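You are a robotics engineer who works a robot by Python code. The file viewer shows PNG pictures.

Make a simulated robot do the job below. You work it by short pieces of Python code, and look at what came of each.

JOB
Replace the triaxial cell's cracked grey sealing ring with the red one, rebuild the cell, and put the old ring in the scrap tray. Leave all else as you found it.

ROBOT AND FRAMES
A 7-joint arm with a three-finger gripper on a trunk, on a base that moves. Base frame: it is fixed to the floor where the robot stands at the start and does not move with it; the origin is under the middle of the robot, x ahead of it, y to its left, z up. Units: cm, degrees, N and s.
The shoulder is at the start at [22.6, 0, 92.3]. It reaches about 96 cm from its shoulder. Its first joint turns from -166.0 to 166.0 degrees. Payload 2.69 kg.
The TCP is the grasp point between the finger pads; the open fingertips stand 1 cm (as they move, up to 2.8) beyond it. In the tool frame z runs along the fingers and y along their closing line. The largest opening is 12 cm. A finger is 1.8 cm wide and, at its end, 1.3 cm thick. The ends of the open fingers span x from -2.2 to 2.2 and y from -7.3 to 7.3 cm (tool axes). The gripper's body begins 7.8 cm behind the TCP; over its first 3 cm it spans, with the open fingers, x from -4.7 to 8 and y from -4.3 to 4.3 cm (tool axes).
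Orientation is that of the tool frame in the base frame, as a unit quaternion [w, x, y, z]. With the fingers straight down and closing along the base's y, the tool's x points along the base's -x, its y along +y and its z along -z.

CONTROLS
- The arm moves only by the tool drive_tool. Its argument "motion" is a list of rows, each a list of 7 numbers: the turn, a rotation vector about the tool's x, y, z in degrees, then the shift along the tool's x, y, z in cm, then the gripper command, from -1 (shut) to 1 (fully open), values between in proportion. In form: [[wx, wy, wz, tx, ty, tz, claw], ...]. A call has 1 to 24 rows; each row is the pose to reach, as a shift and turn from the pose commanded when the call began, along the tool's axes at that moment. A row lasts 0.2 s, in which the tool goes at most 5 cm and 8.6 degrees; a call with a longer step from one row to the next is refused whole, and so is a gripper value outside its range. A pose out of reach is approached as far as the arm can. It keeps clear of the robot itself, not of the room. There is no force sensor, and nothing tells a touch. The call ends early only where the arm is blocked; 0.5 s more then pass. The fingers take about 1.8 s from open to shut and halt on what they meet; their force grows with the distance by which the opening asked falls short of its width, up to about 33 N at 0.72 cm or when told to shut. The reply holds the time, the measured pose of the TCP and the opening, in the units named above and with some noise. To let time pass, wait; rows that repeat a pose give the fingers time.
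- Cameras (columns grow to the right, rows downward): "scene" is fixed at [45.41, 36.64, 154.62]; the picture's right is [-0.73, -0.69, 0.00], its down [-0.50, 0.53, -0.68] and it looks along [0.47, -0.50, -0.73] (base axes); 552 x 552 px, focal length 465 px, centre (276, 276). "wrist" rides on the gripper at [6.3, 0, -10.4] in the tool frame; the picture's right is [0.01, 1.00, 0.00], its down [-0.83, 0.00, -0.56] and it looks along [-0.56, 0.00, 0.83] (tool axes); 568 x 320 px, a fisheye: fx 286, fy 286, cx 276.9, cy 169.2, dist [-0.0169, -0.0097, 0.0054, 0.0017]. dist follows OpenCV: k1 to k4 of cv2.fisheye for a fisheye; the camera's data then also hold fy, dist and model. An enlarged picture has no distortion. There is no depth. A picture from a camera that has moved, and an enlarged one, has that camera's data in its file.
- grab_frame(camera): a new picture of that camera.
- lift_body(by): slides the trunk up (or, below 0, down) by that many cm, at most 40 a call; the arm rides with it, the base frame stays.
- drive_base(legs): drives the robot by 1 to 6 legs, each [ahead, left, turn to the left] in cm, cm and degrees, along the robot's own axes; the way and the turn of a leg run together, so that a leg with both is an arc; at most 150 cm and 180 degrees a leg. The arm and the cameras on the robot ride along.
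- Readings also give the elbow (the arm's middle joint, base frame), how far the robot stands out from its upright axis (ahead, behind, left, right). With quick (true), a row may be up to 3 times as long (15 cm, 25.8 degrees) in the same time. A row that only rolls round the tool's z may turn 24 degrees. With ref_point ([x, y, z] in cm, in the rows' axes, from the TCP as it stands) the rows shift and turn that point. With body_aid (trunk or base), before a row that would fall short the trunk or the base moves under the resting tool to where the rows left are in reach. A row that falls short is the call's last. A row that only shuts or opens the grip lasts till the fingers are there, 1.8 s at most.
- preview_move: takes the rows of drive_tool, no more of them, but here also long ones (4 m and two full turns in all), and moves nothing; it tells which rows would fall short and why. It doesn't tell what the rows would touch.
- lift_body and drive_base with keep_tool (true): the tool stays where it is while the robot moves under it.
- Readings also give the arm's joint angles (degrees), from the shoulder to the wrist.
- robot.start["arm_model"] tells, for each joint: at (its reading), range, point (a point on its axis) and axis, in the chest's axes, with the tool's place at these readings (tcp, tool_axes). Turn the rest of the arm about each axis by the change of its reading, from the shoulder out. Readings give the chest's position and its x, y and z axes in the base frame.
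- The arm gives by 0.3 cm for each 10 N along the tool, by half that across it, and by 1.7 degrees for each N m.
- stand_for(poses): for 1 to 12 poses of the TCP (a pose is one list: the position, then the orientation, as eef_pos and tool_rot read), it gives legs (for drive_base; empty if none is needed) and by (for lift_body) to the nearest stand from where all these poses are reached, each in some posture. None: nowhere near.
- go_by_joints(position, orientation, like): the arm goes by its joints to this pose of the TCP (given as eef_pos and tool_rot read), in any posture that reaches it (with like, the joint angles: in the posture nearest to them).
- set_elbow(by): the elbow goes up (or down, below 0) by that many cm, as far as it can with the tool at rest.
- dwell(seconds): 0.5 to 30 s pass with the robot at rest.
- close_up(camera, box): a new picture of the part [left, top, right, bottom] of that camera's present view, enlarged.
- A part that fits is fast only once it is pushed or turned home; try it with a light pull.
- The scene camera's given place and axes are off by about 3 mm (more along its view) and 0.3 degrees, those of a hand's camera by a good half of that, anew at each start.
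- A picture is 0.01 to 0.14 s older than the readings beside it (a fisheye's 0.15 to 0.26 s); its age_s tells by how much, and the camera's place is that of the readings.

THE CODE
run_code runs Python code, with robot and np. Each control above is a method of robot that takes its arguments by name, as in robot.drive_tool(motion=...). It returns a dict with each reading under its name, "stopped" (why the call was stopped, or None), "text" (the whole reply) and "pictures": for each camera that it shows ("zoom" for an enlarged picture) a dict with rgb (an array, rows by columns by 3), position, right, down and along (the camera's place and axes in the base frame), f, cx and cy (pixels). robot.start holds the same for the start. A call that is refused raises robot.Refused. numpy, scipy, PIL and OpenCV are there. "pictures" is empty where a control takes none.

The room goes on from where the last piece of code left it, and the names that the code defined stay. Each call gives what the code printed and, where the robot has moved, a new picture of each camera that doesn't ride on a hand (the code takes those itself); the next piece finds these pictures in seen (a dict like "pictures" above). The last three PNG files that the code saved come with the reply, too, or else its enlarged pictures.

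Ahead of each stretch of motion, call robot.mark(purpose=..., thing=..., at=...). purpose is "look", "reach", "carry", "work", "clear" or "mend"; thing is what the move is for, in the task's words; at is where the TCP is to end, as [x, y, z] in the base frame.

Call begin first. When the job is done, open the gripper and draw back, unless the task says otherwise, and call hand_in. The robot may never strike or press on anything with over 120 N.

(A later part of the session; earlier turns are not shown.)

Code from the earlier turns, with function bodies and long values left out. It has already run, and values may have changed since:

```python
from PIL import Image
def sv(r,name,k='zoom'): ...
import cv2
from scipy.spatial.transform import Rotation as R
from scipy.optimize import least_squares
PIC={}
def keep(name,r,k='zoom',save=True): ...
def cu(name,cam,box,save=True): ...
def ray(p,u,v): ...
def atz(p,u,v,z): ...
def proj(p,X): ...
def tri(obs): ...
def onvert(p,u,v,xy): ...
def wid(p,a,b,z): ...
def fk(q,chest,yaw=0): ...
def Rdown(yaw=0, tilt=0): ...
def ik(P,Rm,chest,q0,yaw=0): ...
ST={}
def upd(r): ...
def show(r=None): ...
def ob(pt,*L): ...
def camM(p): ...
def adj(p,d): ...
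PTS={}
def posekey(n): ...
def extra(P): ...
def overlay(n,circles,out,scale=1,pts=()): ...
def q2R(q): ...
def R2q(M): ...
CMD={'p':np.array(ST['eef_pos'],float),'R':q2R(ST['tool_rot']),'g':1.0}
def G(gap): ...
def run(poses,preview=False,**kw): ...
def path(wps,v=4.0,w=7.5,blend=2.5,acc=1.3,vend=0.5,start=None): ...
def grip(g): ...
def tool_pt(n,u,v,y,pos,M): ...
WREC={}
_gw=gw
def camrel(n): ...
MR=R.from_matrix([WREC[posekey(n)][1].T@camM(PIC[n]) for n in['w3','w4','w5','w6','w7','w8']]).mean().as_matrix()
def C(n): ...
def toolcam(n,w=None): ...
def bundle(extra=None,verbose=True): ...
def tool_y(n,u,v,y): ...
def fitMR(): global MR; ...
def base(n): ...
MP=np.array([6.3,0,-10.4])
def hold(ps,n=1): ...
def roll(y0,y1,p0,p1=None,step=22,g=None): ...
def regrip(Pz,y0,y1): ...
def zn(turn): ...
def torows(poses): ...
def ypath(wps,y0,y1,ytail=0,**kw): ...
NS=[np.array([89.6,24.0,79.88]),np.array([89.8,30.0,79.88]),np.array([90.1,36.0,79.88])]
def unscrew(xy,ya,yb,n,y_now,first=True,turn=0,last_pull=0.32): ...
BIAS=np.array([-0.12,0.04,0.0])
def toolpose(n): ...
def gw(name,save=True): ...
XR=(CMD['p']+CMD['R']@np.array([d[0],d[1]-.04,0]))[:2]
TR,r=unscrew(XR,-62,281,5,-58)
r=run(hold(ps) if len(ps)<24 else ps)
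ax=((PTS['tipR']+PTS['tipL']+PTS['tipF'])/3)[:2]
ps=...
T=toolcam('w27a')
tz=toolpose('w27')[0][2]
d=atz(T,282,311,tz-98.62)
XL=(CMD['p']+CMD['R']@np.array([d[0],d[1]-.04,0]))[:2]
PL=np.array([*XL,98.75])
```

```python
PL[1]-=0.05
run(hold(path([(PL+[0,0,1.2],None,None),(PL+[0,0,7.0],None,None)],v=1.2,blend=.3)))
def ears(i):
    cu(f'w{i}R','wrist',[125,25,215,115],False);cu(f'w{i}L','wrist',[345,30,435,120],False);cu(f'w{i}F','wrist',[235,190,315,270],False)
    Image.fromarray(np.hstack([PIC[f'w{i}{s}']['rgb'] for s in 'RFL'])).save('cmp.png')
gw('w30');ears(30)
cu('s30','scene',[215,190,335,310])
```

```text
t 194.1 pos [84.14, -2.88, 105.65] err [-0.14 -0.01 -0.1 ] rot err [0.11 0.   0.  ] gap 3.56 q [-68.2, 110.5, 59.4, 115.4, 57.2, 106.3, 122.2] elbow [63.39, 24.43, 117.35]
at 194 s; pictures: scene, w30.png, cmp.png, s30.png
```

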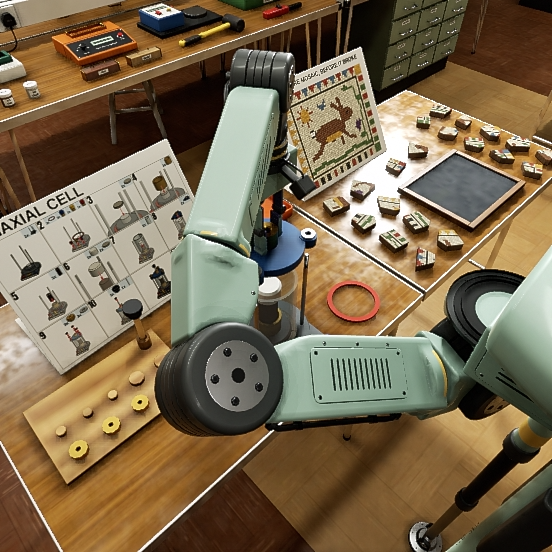

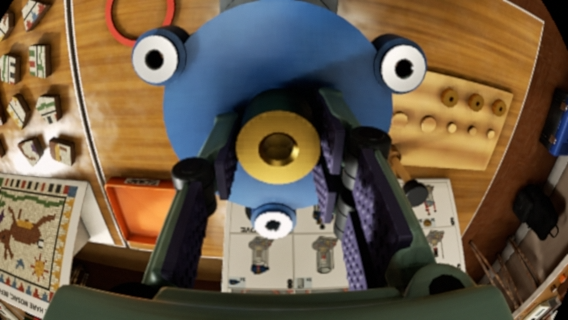

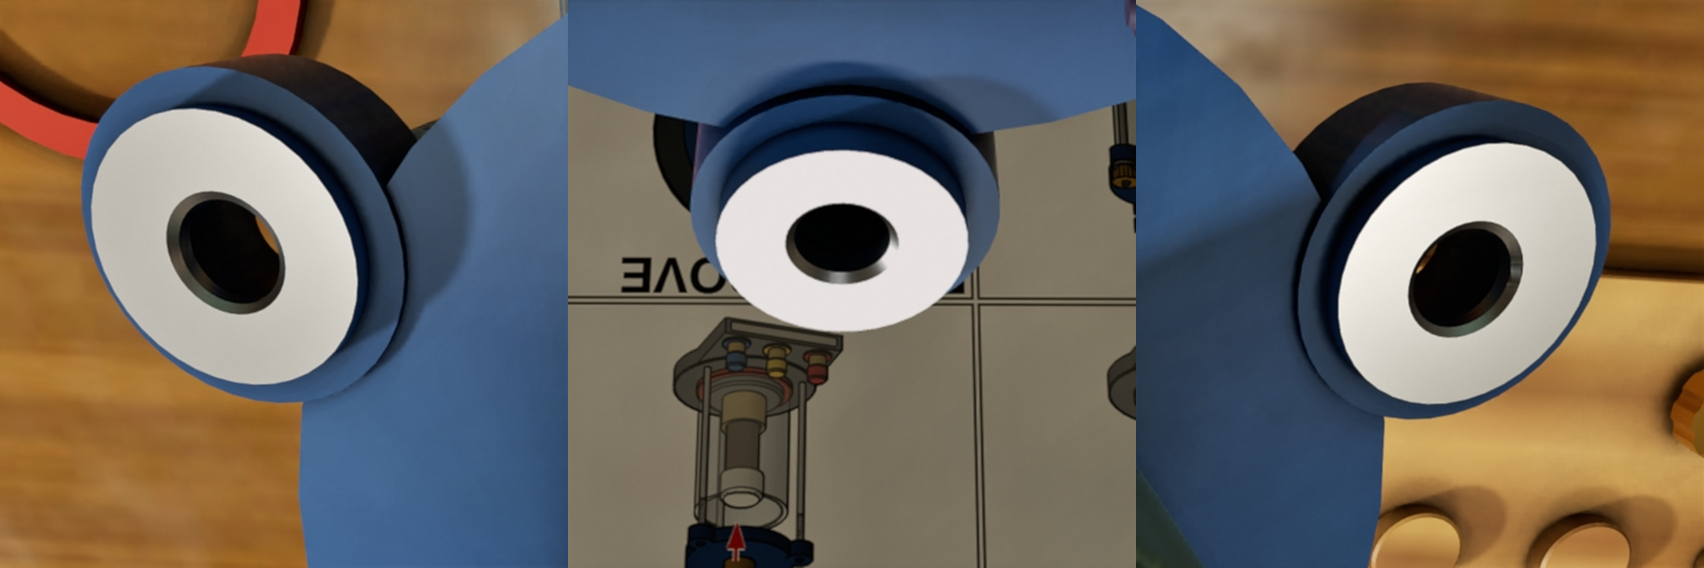

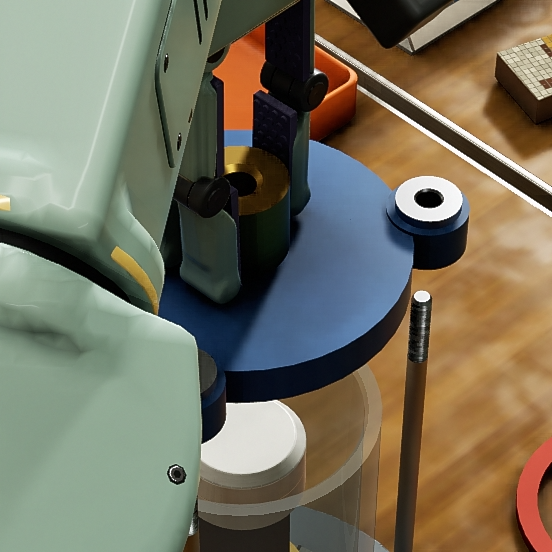

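```python
def redmask(n):
    im=PIC[n]['rgb'].astype(int);return ((im[...,0]>150)&(im[...,1]<120)&(im[...,2]<110)&(im[...,0]-im[...,1]>95)&(abs(im[...,1]-im[...,2])<35)).astype(np.uint8)
def edgepts(m):
    m=cv2.morphologyEx(m,cv2.MORPH_OPEN,np.ones((3,3),np.uint8))
    cs,_=cv2.findContours(m,cv2.RETR_LIST,cv2.CHAIN_APPROX_NONE);P=np.vstack([c[:,0] for c in cs if len(c)>150]).astype(float)
    return P[(P.min(1)>3)&(P.max(1)<m.shape[0]-4)][::6]
EP={n:edgepts(redmask(n)) for n in ['s0ring','w0b','w2d']}
RY={n:[ray(C(n),*uv) for uv in P] for n,P in EP.items()}
def f(x):
    res=[]
    for n,L in RY.items():
        o=L[0][0];D=np.array([l[1] for l in L]);X=o+D*((x[2]-o[2])/D[:,2])[:,None];rr=np.hypot(X[:,0]-x[0],X[:,1]-x[1])
        res+=list(np.where(rr>5.2,rr-x[3],rr-x[4]))
    return np.array(res)
s=least_squares(f,[76.9,-22.4,76.5,5.7,4.7],loss='cauchy',f_scale=.05);RING=s.x;print('red ring',RING,np.median(abs(s.fun)))
S=C('s0')
for uv in [(142,548),(250,462),(418,297),(60,549),(2,442),(250,178)]: print(uv,atz(S,*uv,75.85))
S=C('s30');print('cap',onvert(S,250,436,ax),'cyl top',atz(S,381,412,94.1)[:2]-ax,np.linalg.norm(atz(S,381,412,94.1)[:2]-ax))
S=C('s0board');a=atz(S,160,507,76.75);print('board thickness',onvert(S,163,514,a[:2]))
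```

```text
red ring [ 77.16 -22.65  76.59   5.67   4.74] 0.011440408038164485
(142, 548) [71.26 37.54 75.85]
(250, 462) [68.65 17.42 75.85]
(418, 297) [ 67.57 -33.82  75.85]
(60, 549) [80.05 46.04 75.85]
(2, 442) [102.3   44.57  75.85]
(250, 178) [126.41 -39.29  75.85]
cap (array([83.79, -3.14, 92.36]), np.float64(0.3275747662440768)) cyl top [-4.09 -3.48] 5.372835865278253
board thickness (array([87.22, 40.42, 75.87]), np.float64(0.1275448249597785))
at 194 s; pictures: none, as the robot has not moved
```

```python
LT=np.array([76.9,19.5,80.95])
robot.mark(purpose='carry',thing='lid to the table',at=[76.9,19.5,80.95])
ps=path([([79.5,12,106],None,None),([76.9,19.5,103],None,None),(LT+[0,0,2],None,None),(LT,None,None,.7)],v=3.2,acc=.9,blend=4)
print(len(ps),run(ps,preview=True)['text'])
r=run(hold(ps))
gw('w31');ears(31)
cu('s31','scene',[215,215,345,345])
```

```text
19 every row is in reach
t 198.2 pos [76.86, 19.54, 81.18] err [-0.04  0.04  0.23] rot err [ 0.11 -0.11  0.  ] gap 3.56 q [-105.5, 92.0, 88.0, 128.3, 87.3, 90.3, 156.9] elbow [42.15, 30.54, 104.62]
at 198 s; pictures: scene, w31.png, cmp.png, s31.png
```

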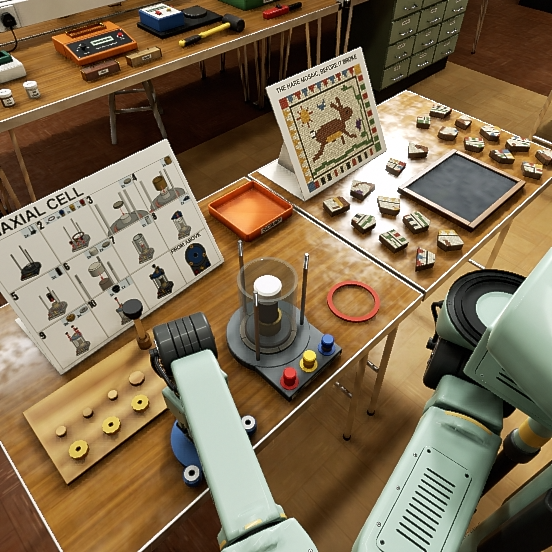

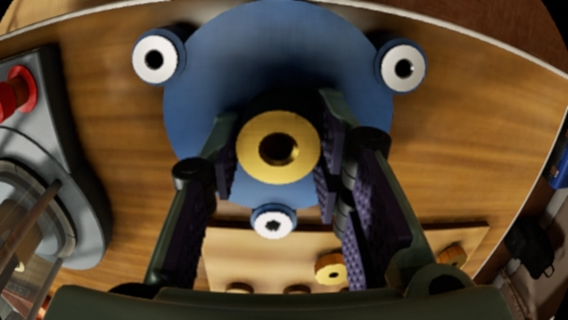

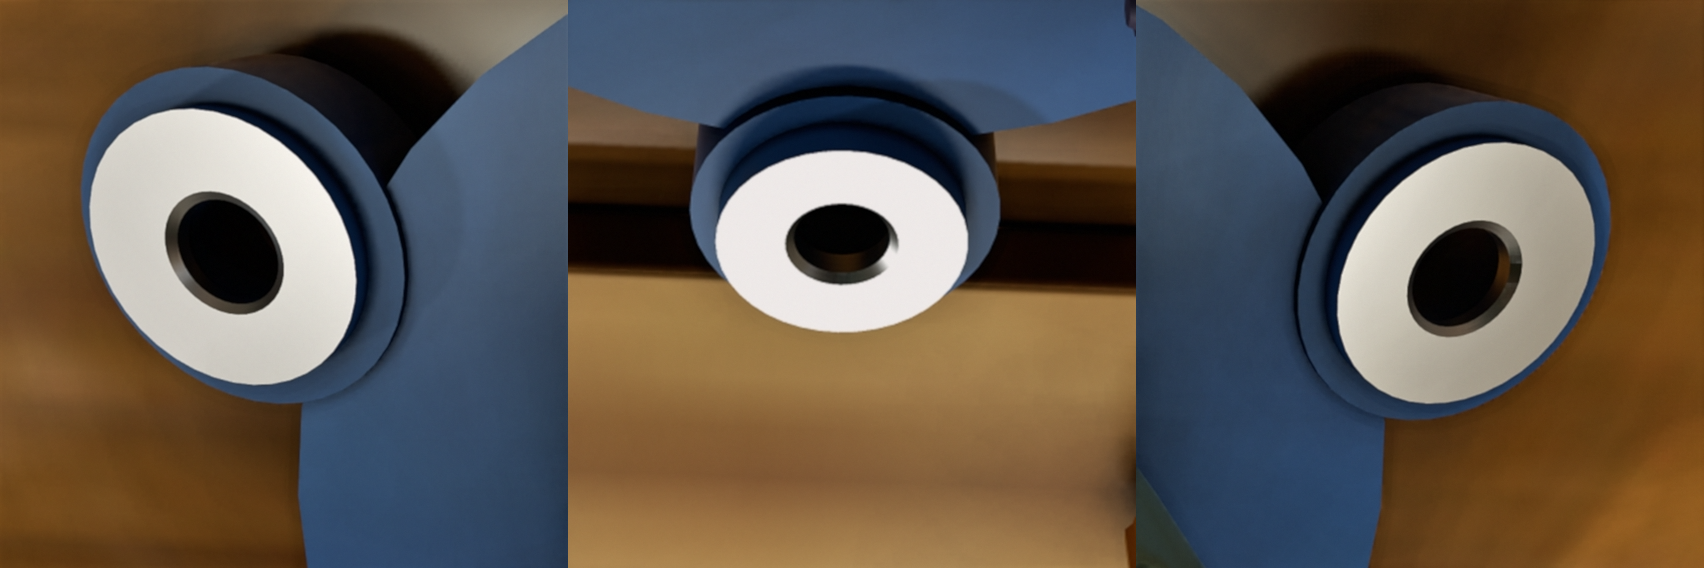

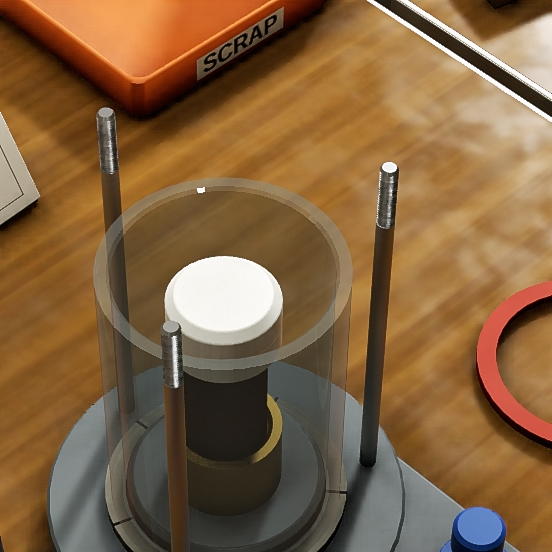

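```python
cu('w31c','wrist',[0,120,130,310])
cu('s31b','scene',[222,280,314,372],False)
cu('s31t','scene',[222,235,314,327],False)
circ=[(*ax,94.1,5.4),(*ax,94.1,4.9,(255,0,0)),(*ax,91.9,2.1),(*ax,91.6,2.5,(255,0,0)),(*ax,89.4,2.5,(0,255,255)),(*ax,84.0,2.55),(*ax,80.0,2.55,(0,255,255))]
overlay('s31t',circ,'a.png',2)
overlay('s31b',[(*ax,79.05,5.7),(*ax,79.05,4.7,(255,0,0)),(*ax,80.0,4.3,(0,255,255)),(*ax,78.35,8.4)],'b.png',2)
```

```text
at 198 s; pictures: w31c.png, a.png, b.png
```

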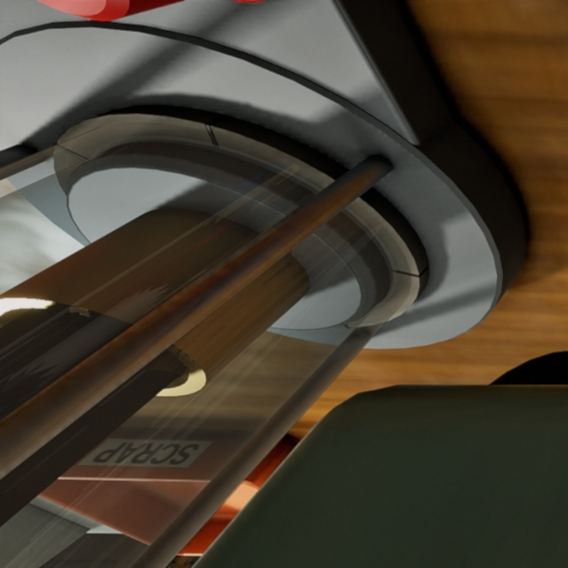

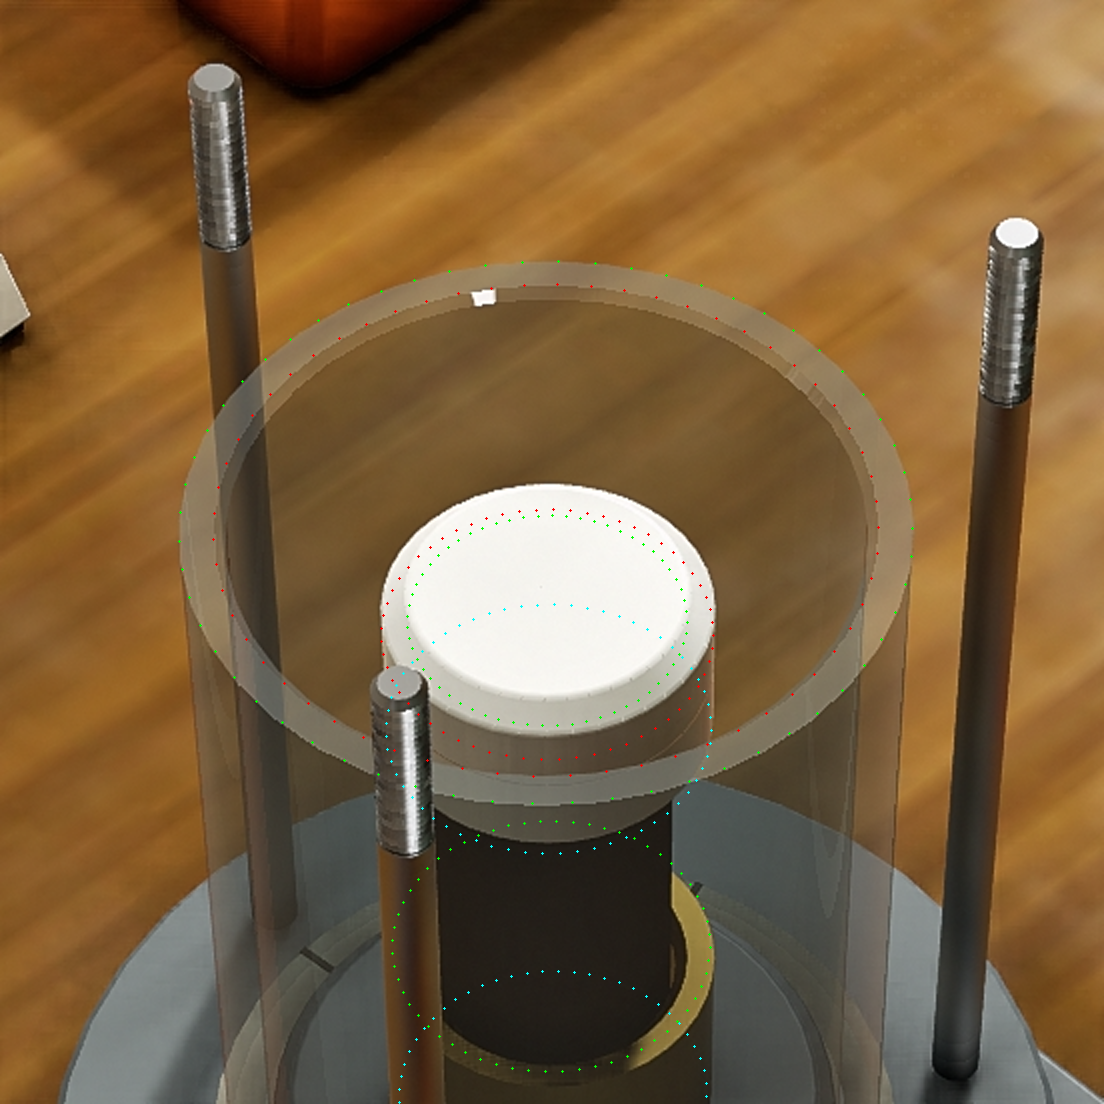

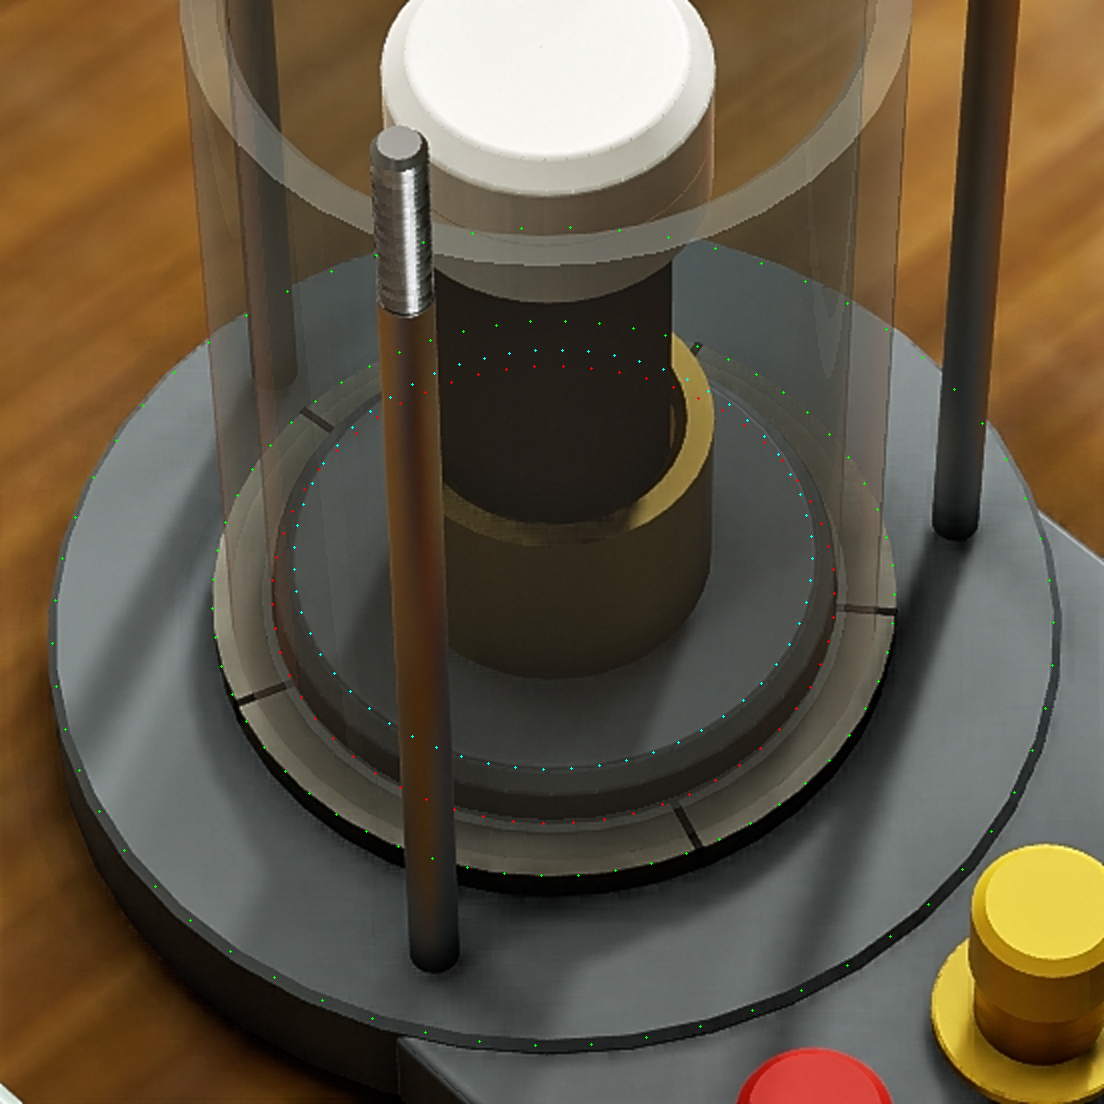

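```python
robot.mark(purpose='clear',thing='lid',at=[76.9,19.5,86])
LT[2]=81.2
run([(LT,Rdown(0),G(5.6))])
robot.mark(purpose='reach',thing='clear cylinder',at=[84.15,-2.93,92.5])
AXC=np.array([84.17,-2.92])
ps=ypath([(LT+[0,0,6],G(6)),([77.5,17,100],G(9)),([*AXC,103],1.0),([*AXC,97.0],None,1.5)],0,-8,ytail=3,blend=4)
print(len(ps),run(ps,preview=True)['text'])
r=run(hold(ps))
gw('w32');cu('w32a','wrist',[150,0,410,260]);cu('s32','scene',[150,390,280,520])
```

```text
t 199.0 pos [76.71, 19.54, 81.2] err [-0.19  0.04  0.  ] rot err [ 0.11 -0.11  0.  ] gap 5.58 q [-105.6, 91.9, 88.1, 128.6, 87.4, 90.3, 156.8] elbow [42.16, 30.63, 104.5]
17 every row is in reach
t 202.9 pos [84.1, -2.91, 96.89] err [-0.07  0.01 -0.11] rot err [ 0.2  -0.36  0.43] gap 11.91 q [-71.2, 108.2, 69.7, 124.7, 63.8, 95.3, 129.5] elbow [62.33, 25.66, 115.53]
at 203 s; pictures: scene, w32.png, w32a.png, s32.png
```

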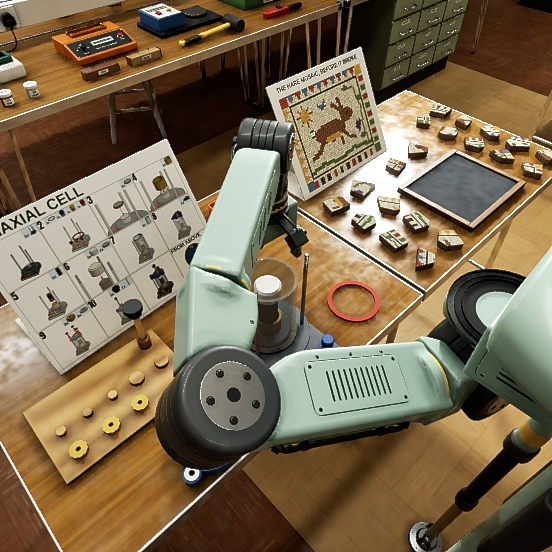

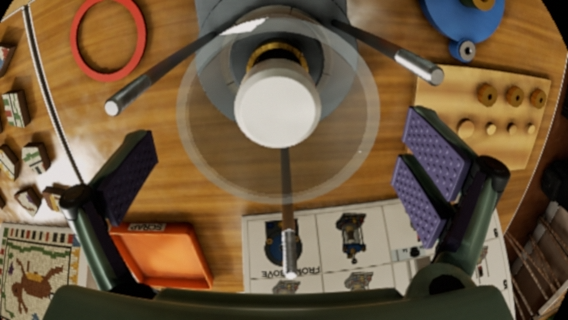

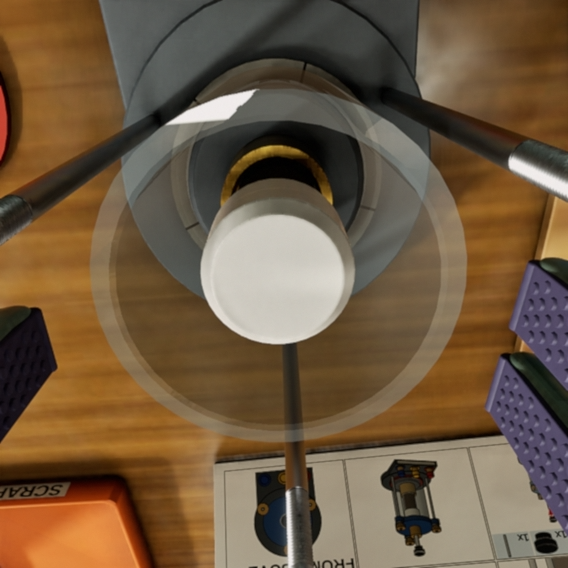

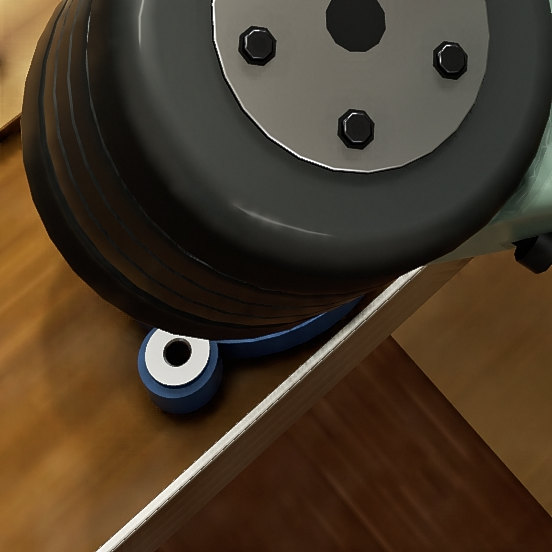

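```python
def circfit(cam,uvs,z,r0=None):
    X=np.array([atz(cam,u,v,z) for u,v in uvs])[:,:2];c=X.mean(0)
    s=least_squares(lambda x:np.hypot(*(X-x[:2]).T)-(x[2] if r0 is None else r0),[*c,5]);return s.x,np.abs(s.fun).max()
T=toolcam('w32a');tz=toolpose('w32')[0][2];print(toolpose('w32')[0])
print(circfit(T,[(91,270),(467,262),(279,88),(279,443)],tz-94.1),circfit(T,[(201,270),(355,270),(278,344)],tz-92.15))
print(circfit(C('w32a'),[(91,270),(467,262),(279,88),(279,443)],94.1))
cu('w32R','wrist',[50,85,190,225]);cu('w32L','wrist',[385,55,525,255])
for n,uv in [('R',(111,107)),('L',(437,75)),('F',(290,274))]: print(n,atz(toolcam('w32'),*uv,tz-98.27))
```

```text
[84.08 -2.89 96.93]
(array([0.09, 0.05, 5.38]), np.float64(0.017823668068649212)) (array([0.08, 0.03, 2.49]), np.float64(2.220446049250313e-15))
(array([84.03, -2.81,  5.38]), np.float64(0.02441293189125293))
R [ 2.97 -6.37 -1.34]
L [ 4.25  5.68 -1.34]
F [-6.7   0.7  -1.34]
at 203 s; pictures: w32R.png, w32L.png
```

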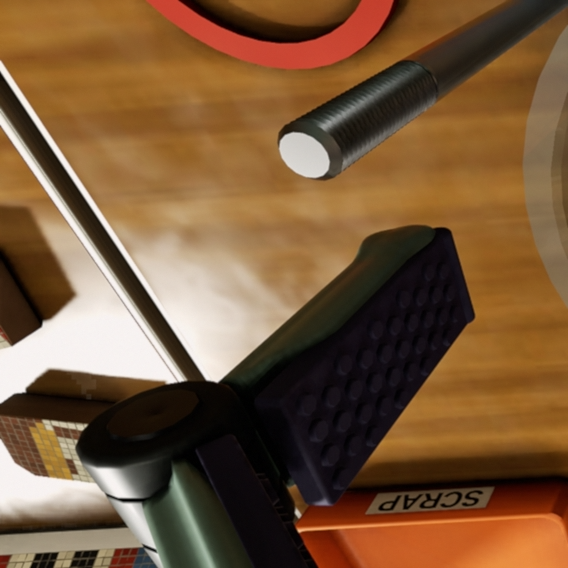

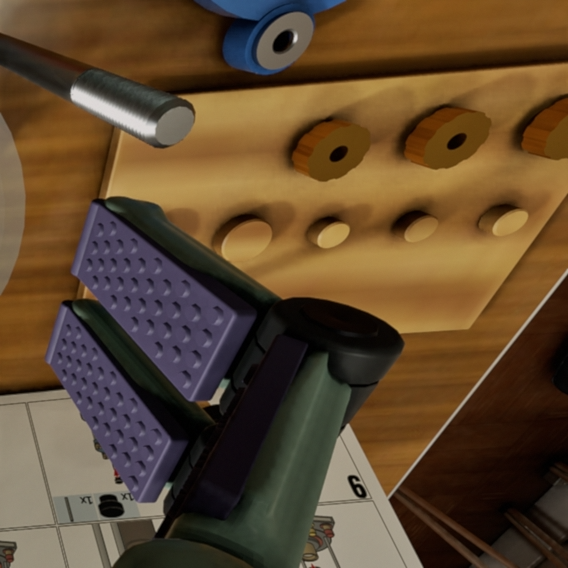

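```python
for n,uv,y in [('w32R',(450,229),-5.97),('w32R',(474,321),-5.97),('w32R',(333,505),-5.97),('w32L',(93,203),5.97),('w32L',(72,272),5.97),('w32L',(63,305),5.97),('w32L',(44,362),5.97)]: print(uv,tool_y(n,*uv,y))
PC=np.array([84.09,-2.86,92.5])
run(path([(PC,None,None)],v=1.8)+[(PC,CMD['R'],G(10.2))])
gw('w33')
robot.mark(purpose='work',thing='clear cylinder: lift off',at=[84.09,-2.86,113.2])
run(hold(path([(PC+[0,0,0.8],None,None)],v=.5)))
gw('w34');cu('w34a','wrist',[190,0,370,180]);cu('s34','scene',[222,235,332,345])
```

```text
(450, 229) [ 0.78 -5.97  0.95]
(474, 321) [-1.03 -5.97  0.86]
(333, 505) [-0.78 -5.97 -3.86]
(93, 203) [2.03 5.97 0.89]
(72, 272) [0.33 5.97 0.89]
(63, 305) [-0.56  5.97  0.85]
(44, 362) [-2.38  5.97  0.94]
t 205.3 pos [83.84, -2.87, 92.43] err [-0.25 -0.01 -0.07] rot err [ 0.09 -0.35  0.32] gap 10.71 q [-71.4, 105.1, 74.9, 128.2, 69.2, 92.0, 128.4] elbow [62.64, 26.36, 113.23]
t 206.2 pos [83.95, -2.81, 93.21] err [-0.14  0.05 -0.09] rot err [ 0.1  -0.24  0.32] gap 10.71 q [-71.6, 105.5, 73.8, 127.8, 68.1, 92.7, 128.6] elbow [62.34, 26.15, 113.64]
at 206 s; pictures: scene, w34.png, w34a.png, s34.png
```

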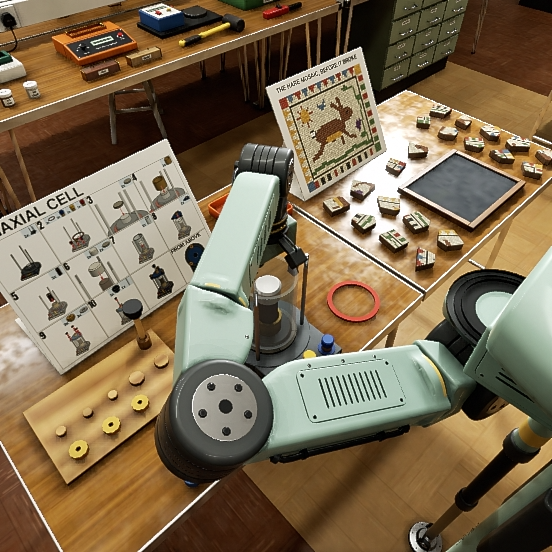

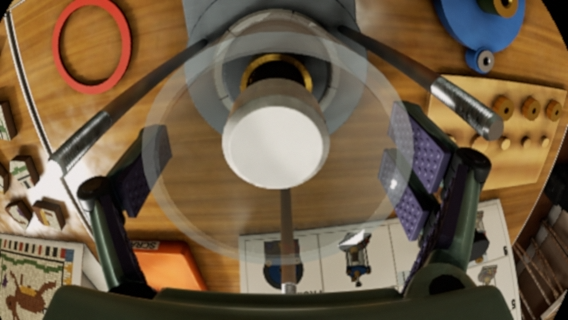

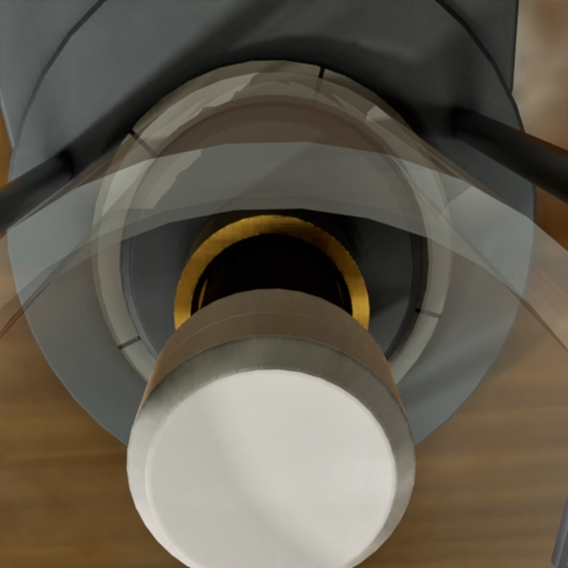

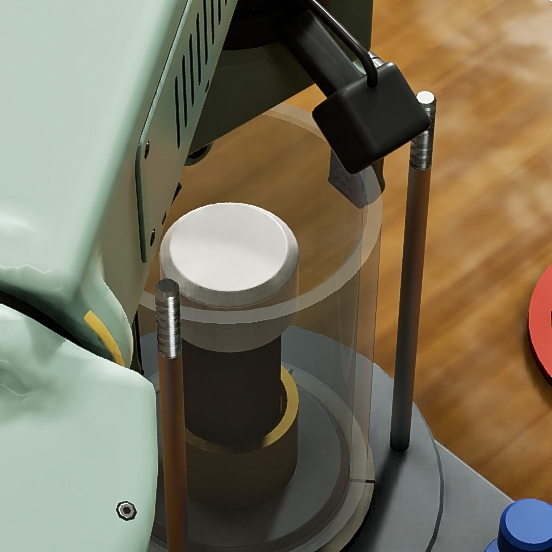

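```python
CT=np.array([78.5,35.0,89.3])
ps=path([(PC+[0,0,20.7],None,None)],v=3.0,acc=1.0)
print(len(ps),run(ps,preview=True)['text'])
r=run(ps);assert not r.get('bad')
gw('w35');cu('s35','scene',[215,200,345,330])
robot.mark(purpose='carry',thing='clear cylinder to the table',at=[78.5,35,89.3])
ps=ypath([([82,14,113.2],None),([78.5,35,102],None),(CT+[0,0,2],None),(CT,None,.7)],-8,30,ytail=3,v=3.6,acc=1.0,blend=4)
print(len(ps),run(ps,preview=True)['text'])
```

```text
9 every row is in reach
t 208.5 pos [84.05, -2.9, 113.26] err [-0.04 -0.04  0.06] rot err [ 0.1  -0.24  0.32] gap 10.71 q [-68.9, 119.1, 55.6, 106.1, 50.3, 109.8, 134.0] elbow [62.12, 21.93, 122.35]
20 would fall short: row 5, 6, 7 (row 5: the arm would meet the robot's body; short by 0.9 cm and 1.0 degrees; another posture of the arm reaches the last pose; with body_aid the robot looks for a place from which the rows are in reach)
at 208 s; pictures: scene, w35.png, s35.png
```

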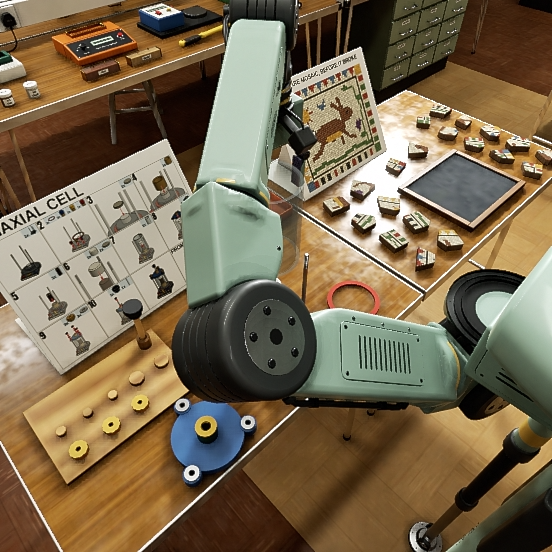

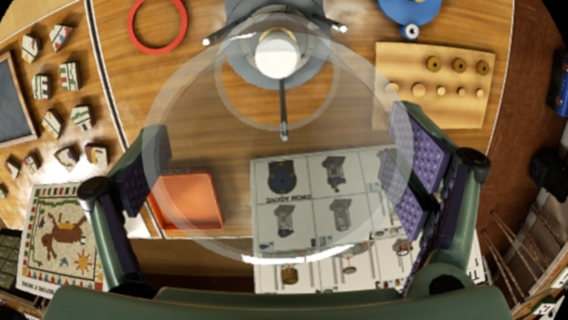

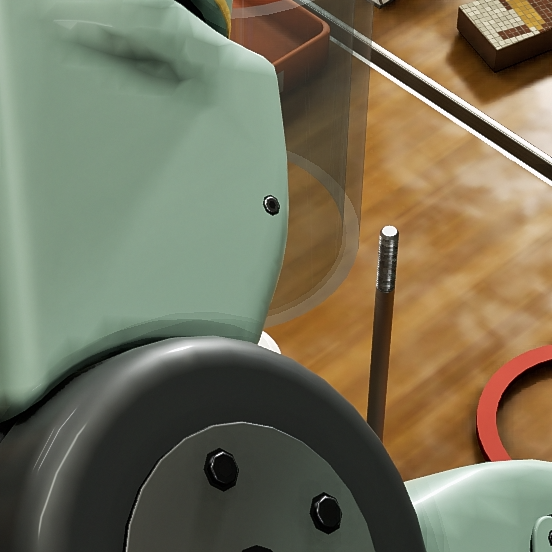

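```python
for wps in ([([88,10,112.8],None),([85,24,105],None),([78.5,35,98],None)],[([90,10,112.6],None),([87,22,103],None),([78.5,35,97],None)]):
    ps=ypath(wps+[(CT+[0,0,2],None),(CT,None,.7)],-8,30,ytail=3,v=3.6,acc=1.0,blend=3)
    t=run(ps,preview=True)['text'];print(len(ps),t)
    if t.startswith('every'): break
print(np.array([p for p,_,_ in ps]))
```

```text
20 every row is in reach
[[ 84.37  -1.94 113.17]
 [ 84.93  -0.11 113.11]
 [ 85.76   2.63 113.03]
 [ 86.78   5.97 112.93]
 [ 87.59   9.29 112.62]
 [ 87.48  12.41 111.45]
 [ 86.84  15.43 109.78]
 [ 86.19  18.44 108.1 ]
 [ 85.54  21.46 106.42]
 [ 84.62  24.36 104.74]
 [ 83.19  27.06 103.05]
 [ 81.62  29.72 101.36]
 [ 80.06  32.37  99.68]
 [ 78.83  34.44  97.59]
 [ 78.5   35.    94.82]
 [ 78.5   35.    92.6 ]
 [ 78.5   35.    91.33]
 [ 78.5   35.    90.64]
 [ 78.5   35.    89.96]
 [ 78.5   35.    89.3 ]]
at 208 s; pictures: scene
```

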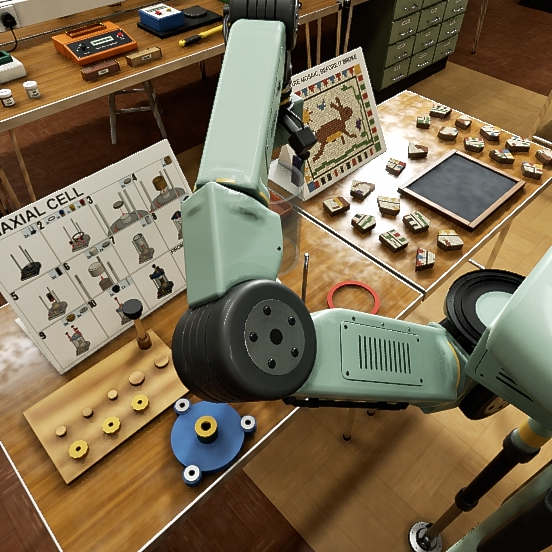

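```python
r=run(hold(ps))
gw('w36')
cu('s36b','scene',[222,285,314,377]);cu('s36t','scene',[222,250,314,342])
```

```text
t 212.9 pos [78.3, 35.32, 89.26] err [-0.2   0.32 -0.04] rot err [ 0.17 -0.19 -0.2 ] gap 10.71 q [-105.0, 98.3, 82.4, 101.3, 80.5, 95.5, 152.6] elbow [42.81, 30.44, 108.68]
at 213 s; pictures: scene, w36.png, s36b.png, s36t.png
```

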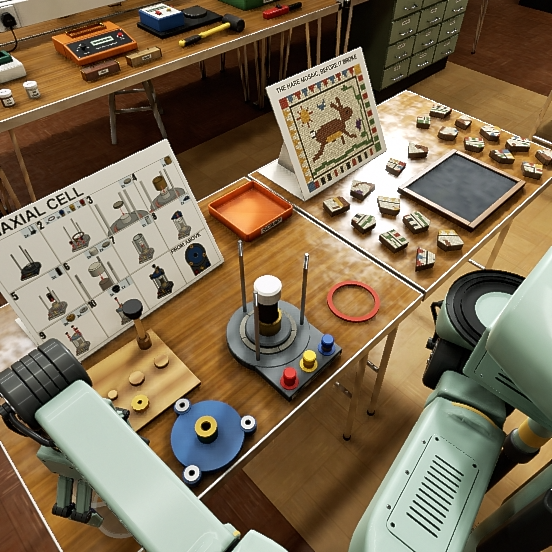

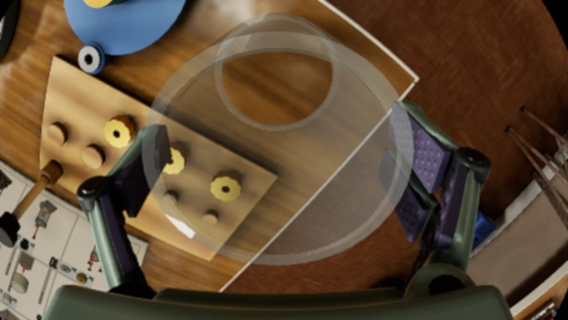

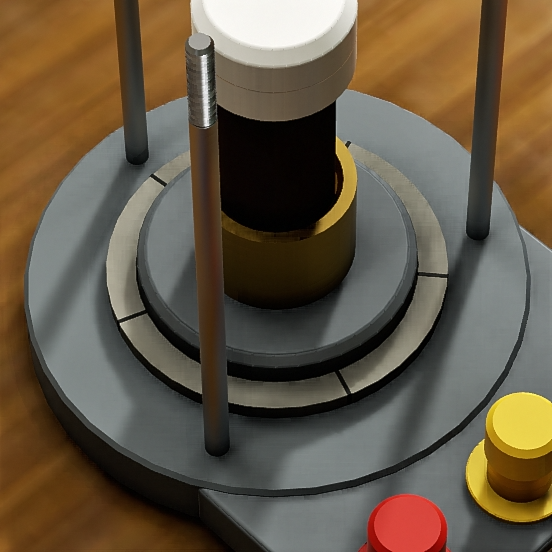

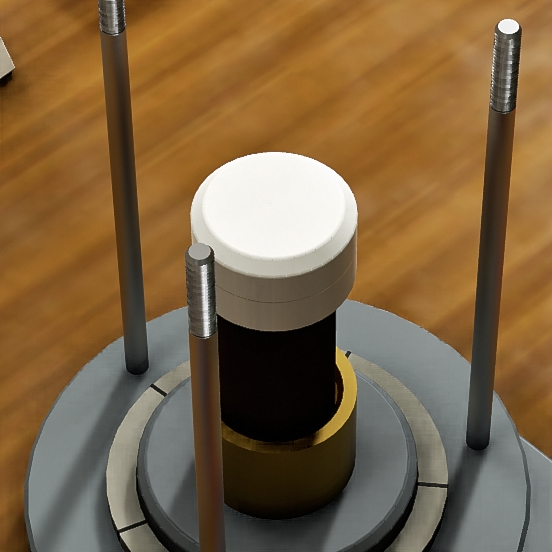

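```python
cu('s36h','scene',[0,330,222,552])
T=toolcam('w36')
for uv in [(50,300),(65,286),(160,292),(280,294),(400,291),(490,286),(506,300)]:
    print(uv,atz(T,*uv,-7.8))
def boxoverlay(n,P,M,boxes,out,scale=2):
    p=C(n);im=cv2.resize(PIC[n]['rgb'],None,fx=scale,fy=scale,interpolation=cv2.INTER_CUBIC)
    for (x0,x1,y0,y1,z0,z1,col) in boxes:
        V=np.array([[x,y,z] for x in(x0,x1) for y in(y0,y1) for z in(z0,z1)]);uv=((proj(p,P+V@M.T)+.5)*scale).astype(int)
        for i in range(8):
            for j in range(i):
                if bin(i^j).count('1')==1: cv2.line(im,tuple(map(int,uv[i])),tuple(map(int,uv[j])),col,1)
    Image.fromarray(im).save(out)
boxoverlay('s2g',np.array([81.62,-11.5,107.3]),Rdown(-.2),[(-2.5,2.5,-5,5,-14,-7.8,(255,0,0)),(-2.2,2.2,6,7.3,-4,1,(0,255,0)),(-.9,.9,-7.3,-6,-4,1,(0,255,0))],'a.png')
```

```text
(50, 300) [-0.24 -6.79 -7.8 ]
(65, 286) [ 1.04 -5.2  -7.8 ]
(160, 292) [ 1.67 -2.26 -7.8 ]
(280, 294) [ 1.88  0.01 -7.8 ]
(400, 291) [ 1.7   2.31 -7.8 ]
(490, 286) [ 1.08  5.16 -7.8 ]
(506, 300) [-0.22  6.85 -7.8 ]
at 213 s; pictures: s36h.png, a.png
```

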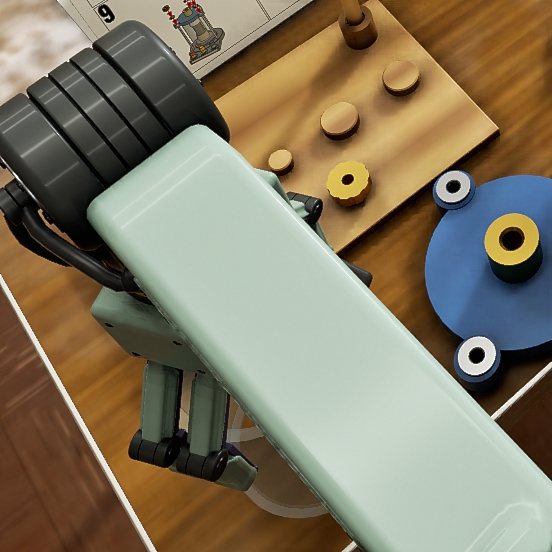

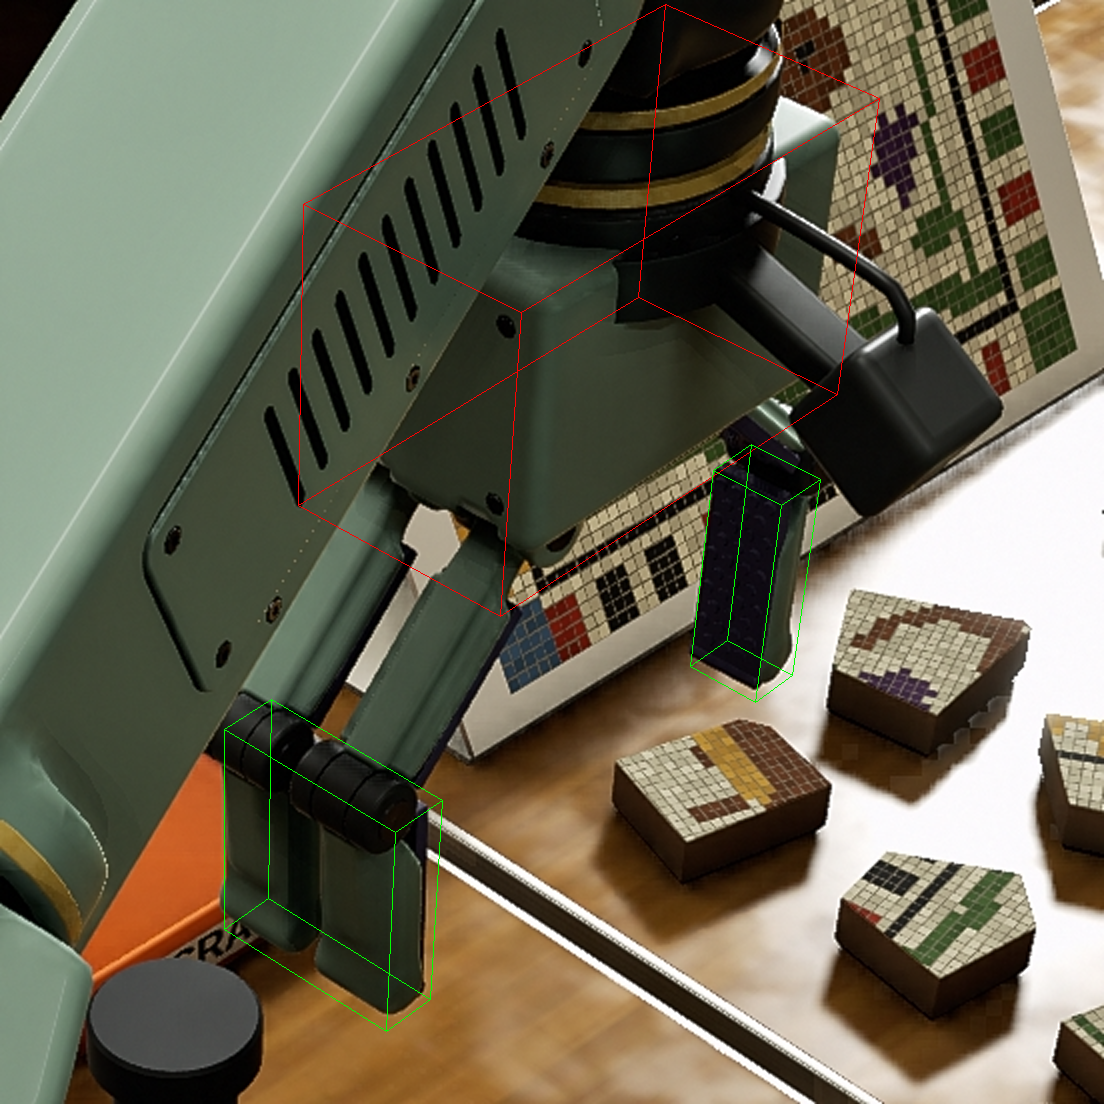

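```python
robot.mark(purpose='clear',thing='clear cylinder',at=[78.5,35,96])
CT[2]=89.25
run([(CT,Rdown(30),1.0)])
robot.mark(purpose='reach',thing="sample's top cap",at=[84.1,-2.87,92.6])
AXC=np.array([84.12,-2.87])
ps=ypath([(CT+[0,0,8],1.0),([83,17,103.5],G(8)),([*AXC,103.5],G(6.6)),([*AXC,96.0],None,2.0)],30,-8,ytail=3,blend=3.5)
ps=[(p,Rdown(30) if i<2 else M,g) for i,(p,M,g) in enumerate(ps)]
print(len(ps),run(ps,preview=True)['text'])
r=run(hold(ps))
gw('w37');cu('w37a','wrist',[205,45,355,195])
```

```text
t 213.6 pos [78.28, 35.33, 89.25] err [-0.22  0.33  0.  ] rot err [ 0.17 -0.19 -0.2 ] gap 11.98 q [-105.0, 98.3, 82.4, 101.3, 80.6, 95.5, 152.6] elbow [42.81, 30.44, 108.68]
18 every row is in reach
t 217.6 pos [83.91, -2.81, 96.0] err [-0.21  0.06  0.  ] rot err [-0.11  0.12 -0.02] gap 6.57 q [-71.7, 108.4, 71.5, 125.6, 64.3, 93.6, 130.0] elbow [62.42, 25.52, 115.67]
at 218 s; pictures: scene, w37.png, w37a.png
```

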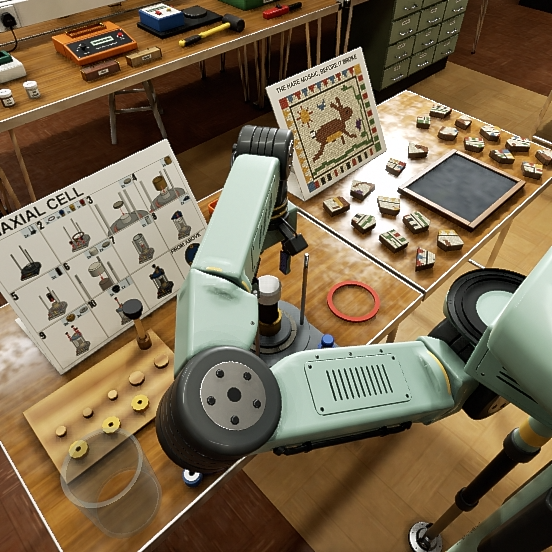

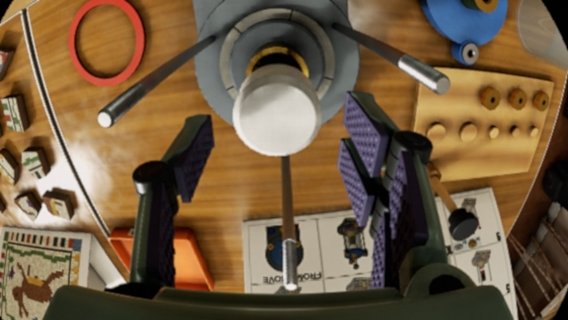

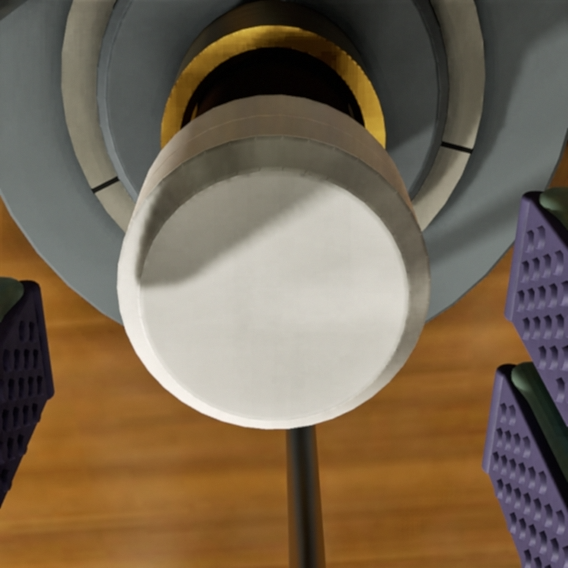

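```python
T=toolcam('w37a');tz=toolpose('w37')[0][2]
c,e=circfit(T,[(117,282),(430,282),(274,429),(274,136)],tz-92.15);print(c,e,circfit(T,[(140,292),(410,292),(274,170)],tz-92.5))
PK=CMD['p']+CMD['R']@np.array([c[0],c[1]-.035,0]);PK[2]=92.6;print(PK)
run(path([(PK,None,G(6.0))],v=1.6)+[(PK,CMD['R'],G(4.55))])
gw('w38',False);cu('w38a','wrist',[195,60,365,230],False)
robot.mark(purpose='work',thing="sample's top cap: lift off",at=[float(PK[0]),float(PK[1]),97])
run(hold(path([(PK+[0,0,0.7],None,None)],v=.4)))
gw('w39',False);cu('w39a','wrist',[195,40,365,210]);cu('s39','scene',[222,250,314,342])
```

```text
[ 0.01 -0.01  2.44] 0.001791006686881147 (array([0.  , 0.01, 2.06]), np.float64(3.8338221486355906e-12))
[84.11 -2.91 92.6 ]
t 219.9 pos [83.97, -2.81, 92.58] err [-0.14  0.1  -0.02] rot err [ 0.56 -0.27 -0.02] gap 4.96 q [-71.5, 106.3, 75.6, 128.2, 68.7, 91.0, 128.9] elbow [62.6, 26.08, 114.33]
t 220.7 pos [83.92, -2.76, 93.23] err [-0.19  0.15 -0.07] rot err [ 0.56 -0.27 -0.02] gap 4.96 q [-71.6, 106.7, 74.7, 127.6, 67.9, 91.6, 129.2] elbow [62.6, 26.31, 114.5]
at 221 s; pictures: scene, w39a.png, s39.png
```

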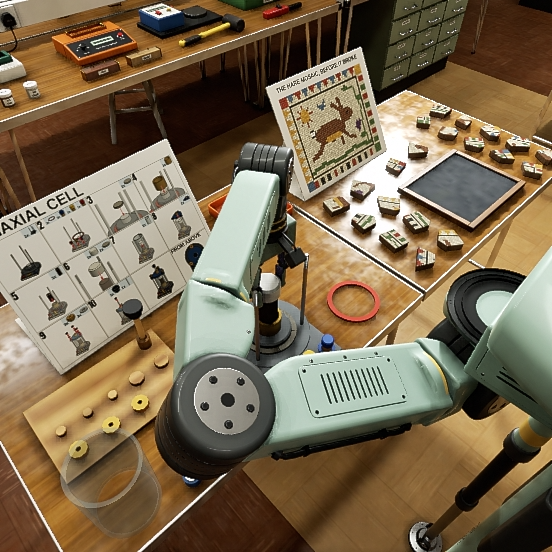

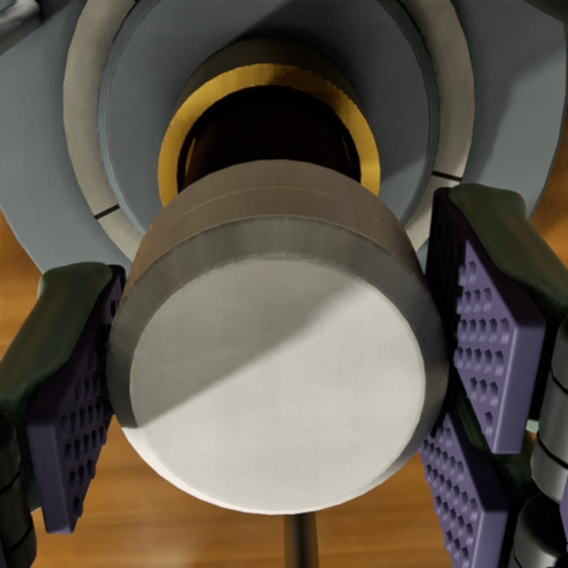

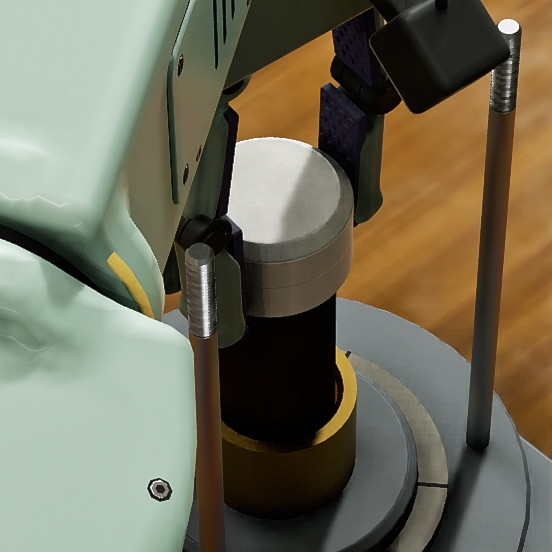

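```python
run(hold(path([(PK+[0,0,4.2],None,None)],v=1.2)))
gw('w40',False);cu('w40a','wrist',[205,10,355,160]);cu('s40','scene',[222,240,314,332])
```

```text
t 221.9 pos [84.06, -2.91, 96.75] err [-0.05  0.   -0.05] rot err [ 0.56 -0.27 -0.02] gap 4.96 q [-71.6, 108.6, 70.3, 125.2, 63.9, 94.7, 129.9] elbow [62.32, 25.55, 115.83]
at 222 s; pictures: scene, w40a.png, s40.png
```

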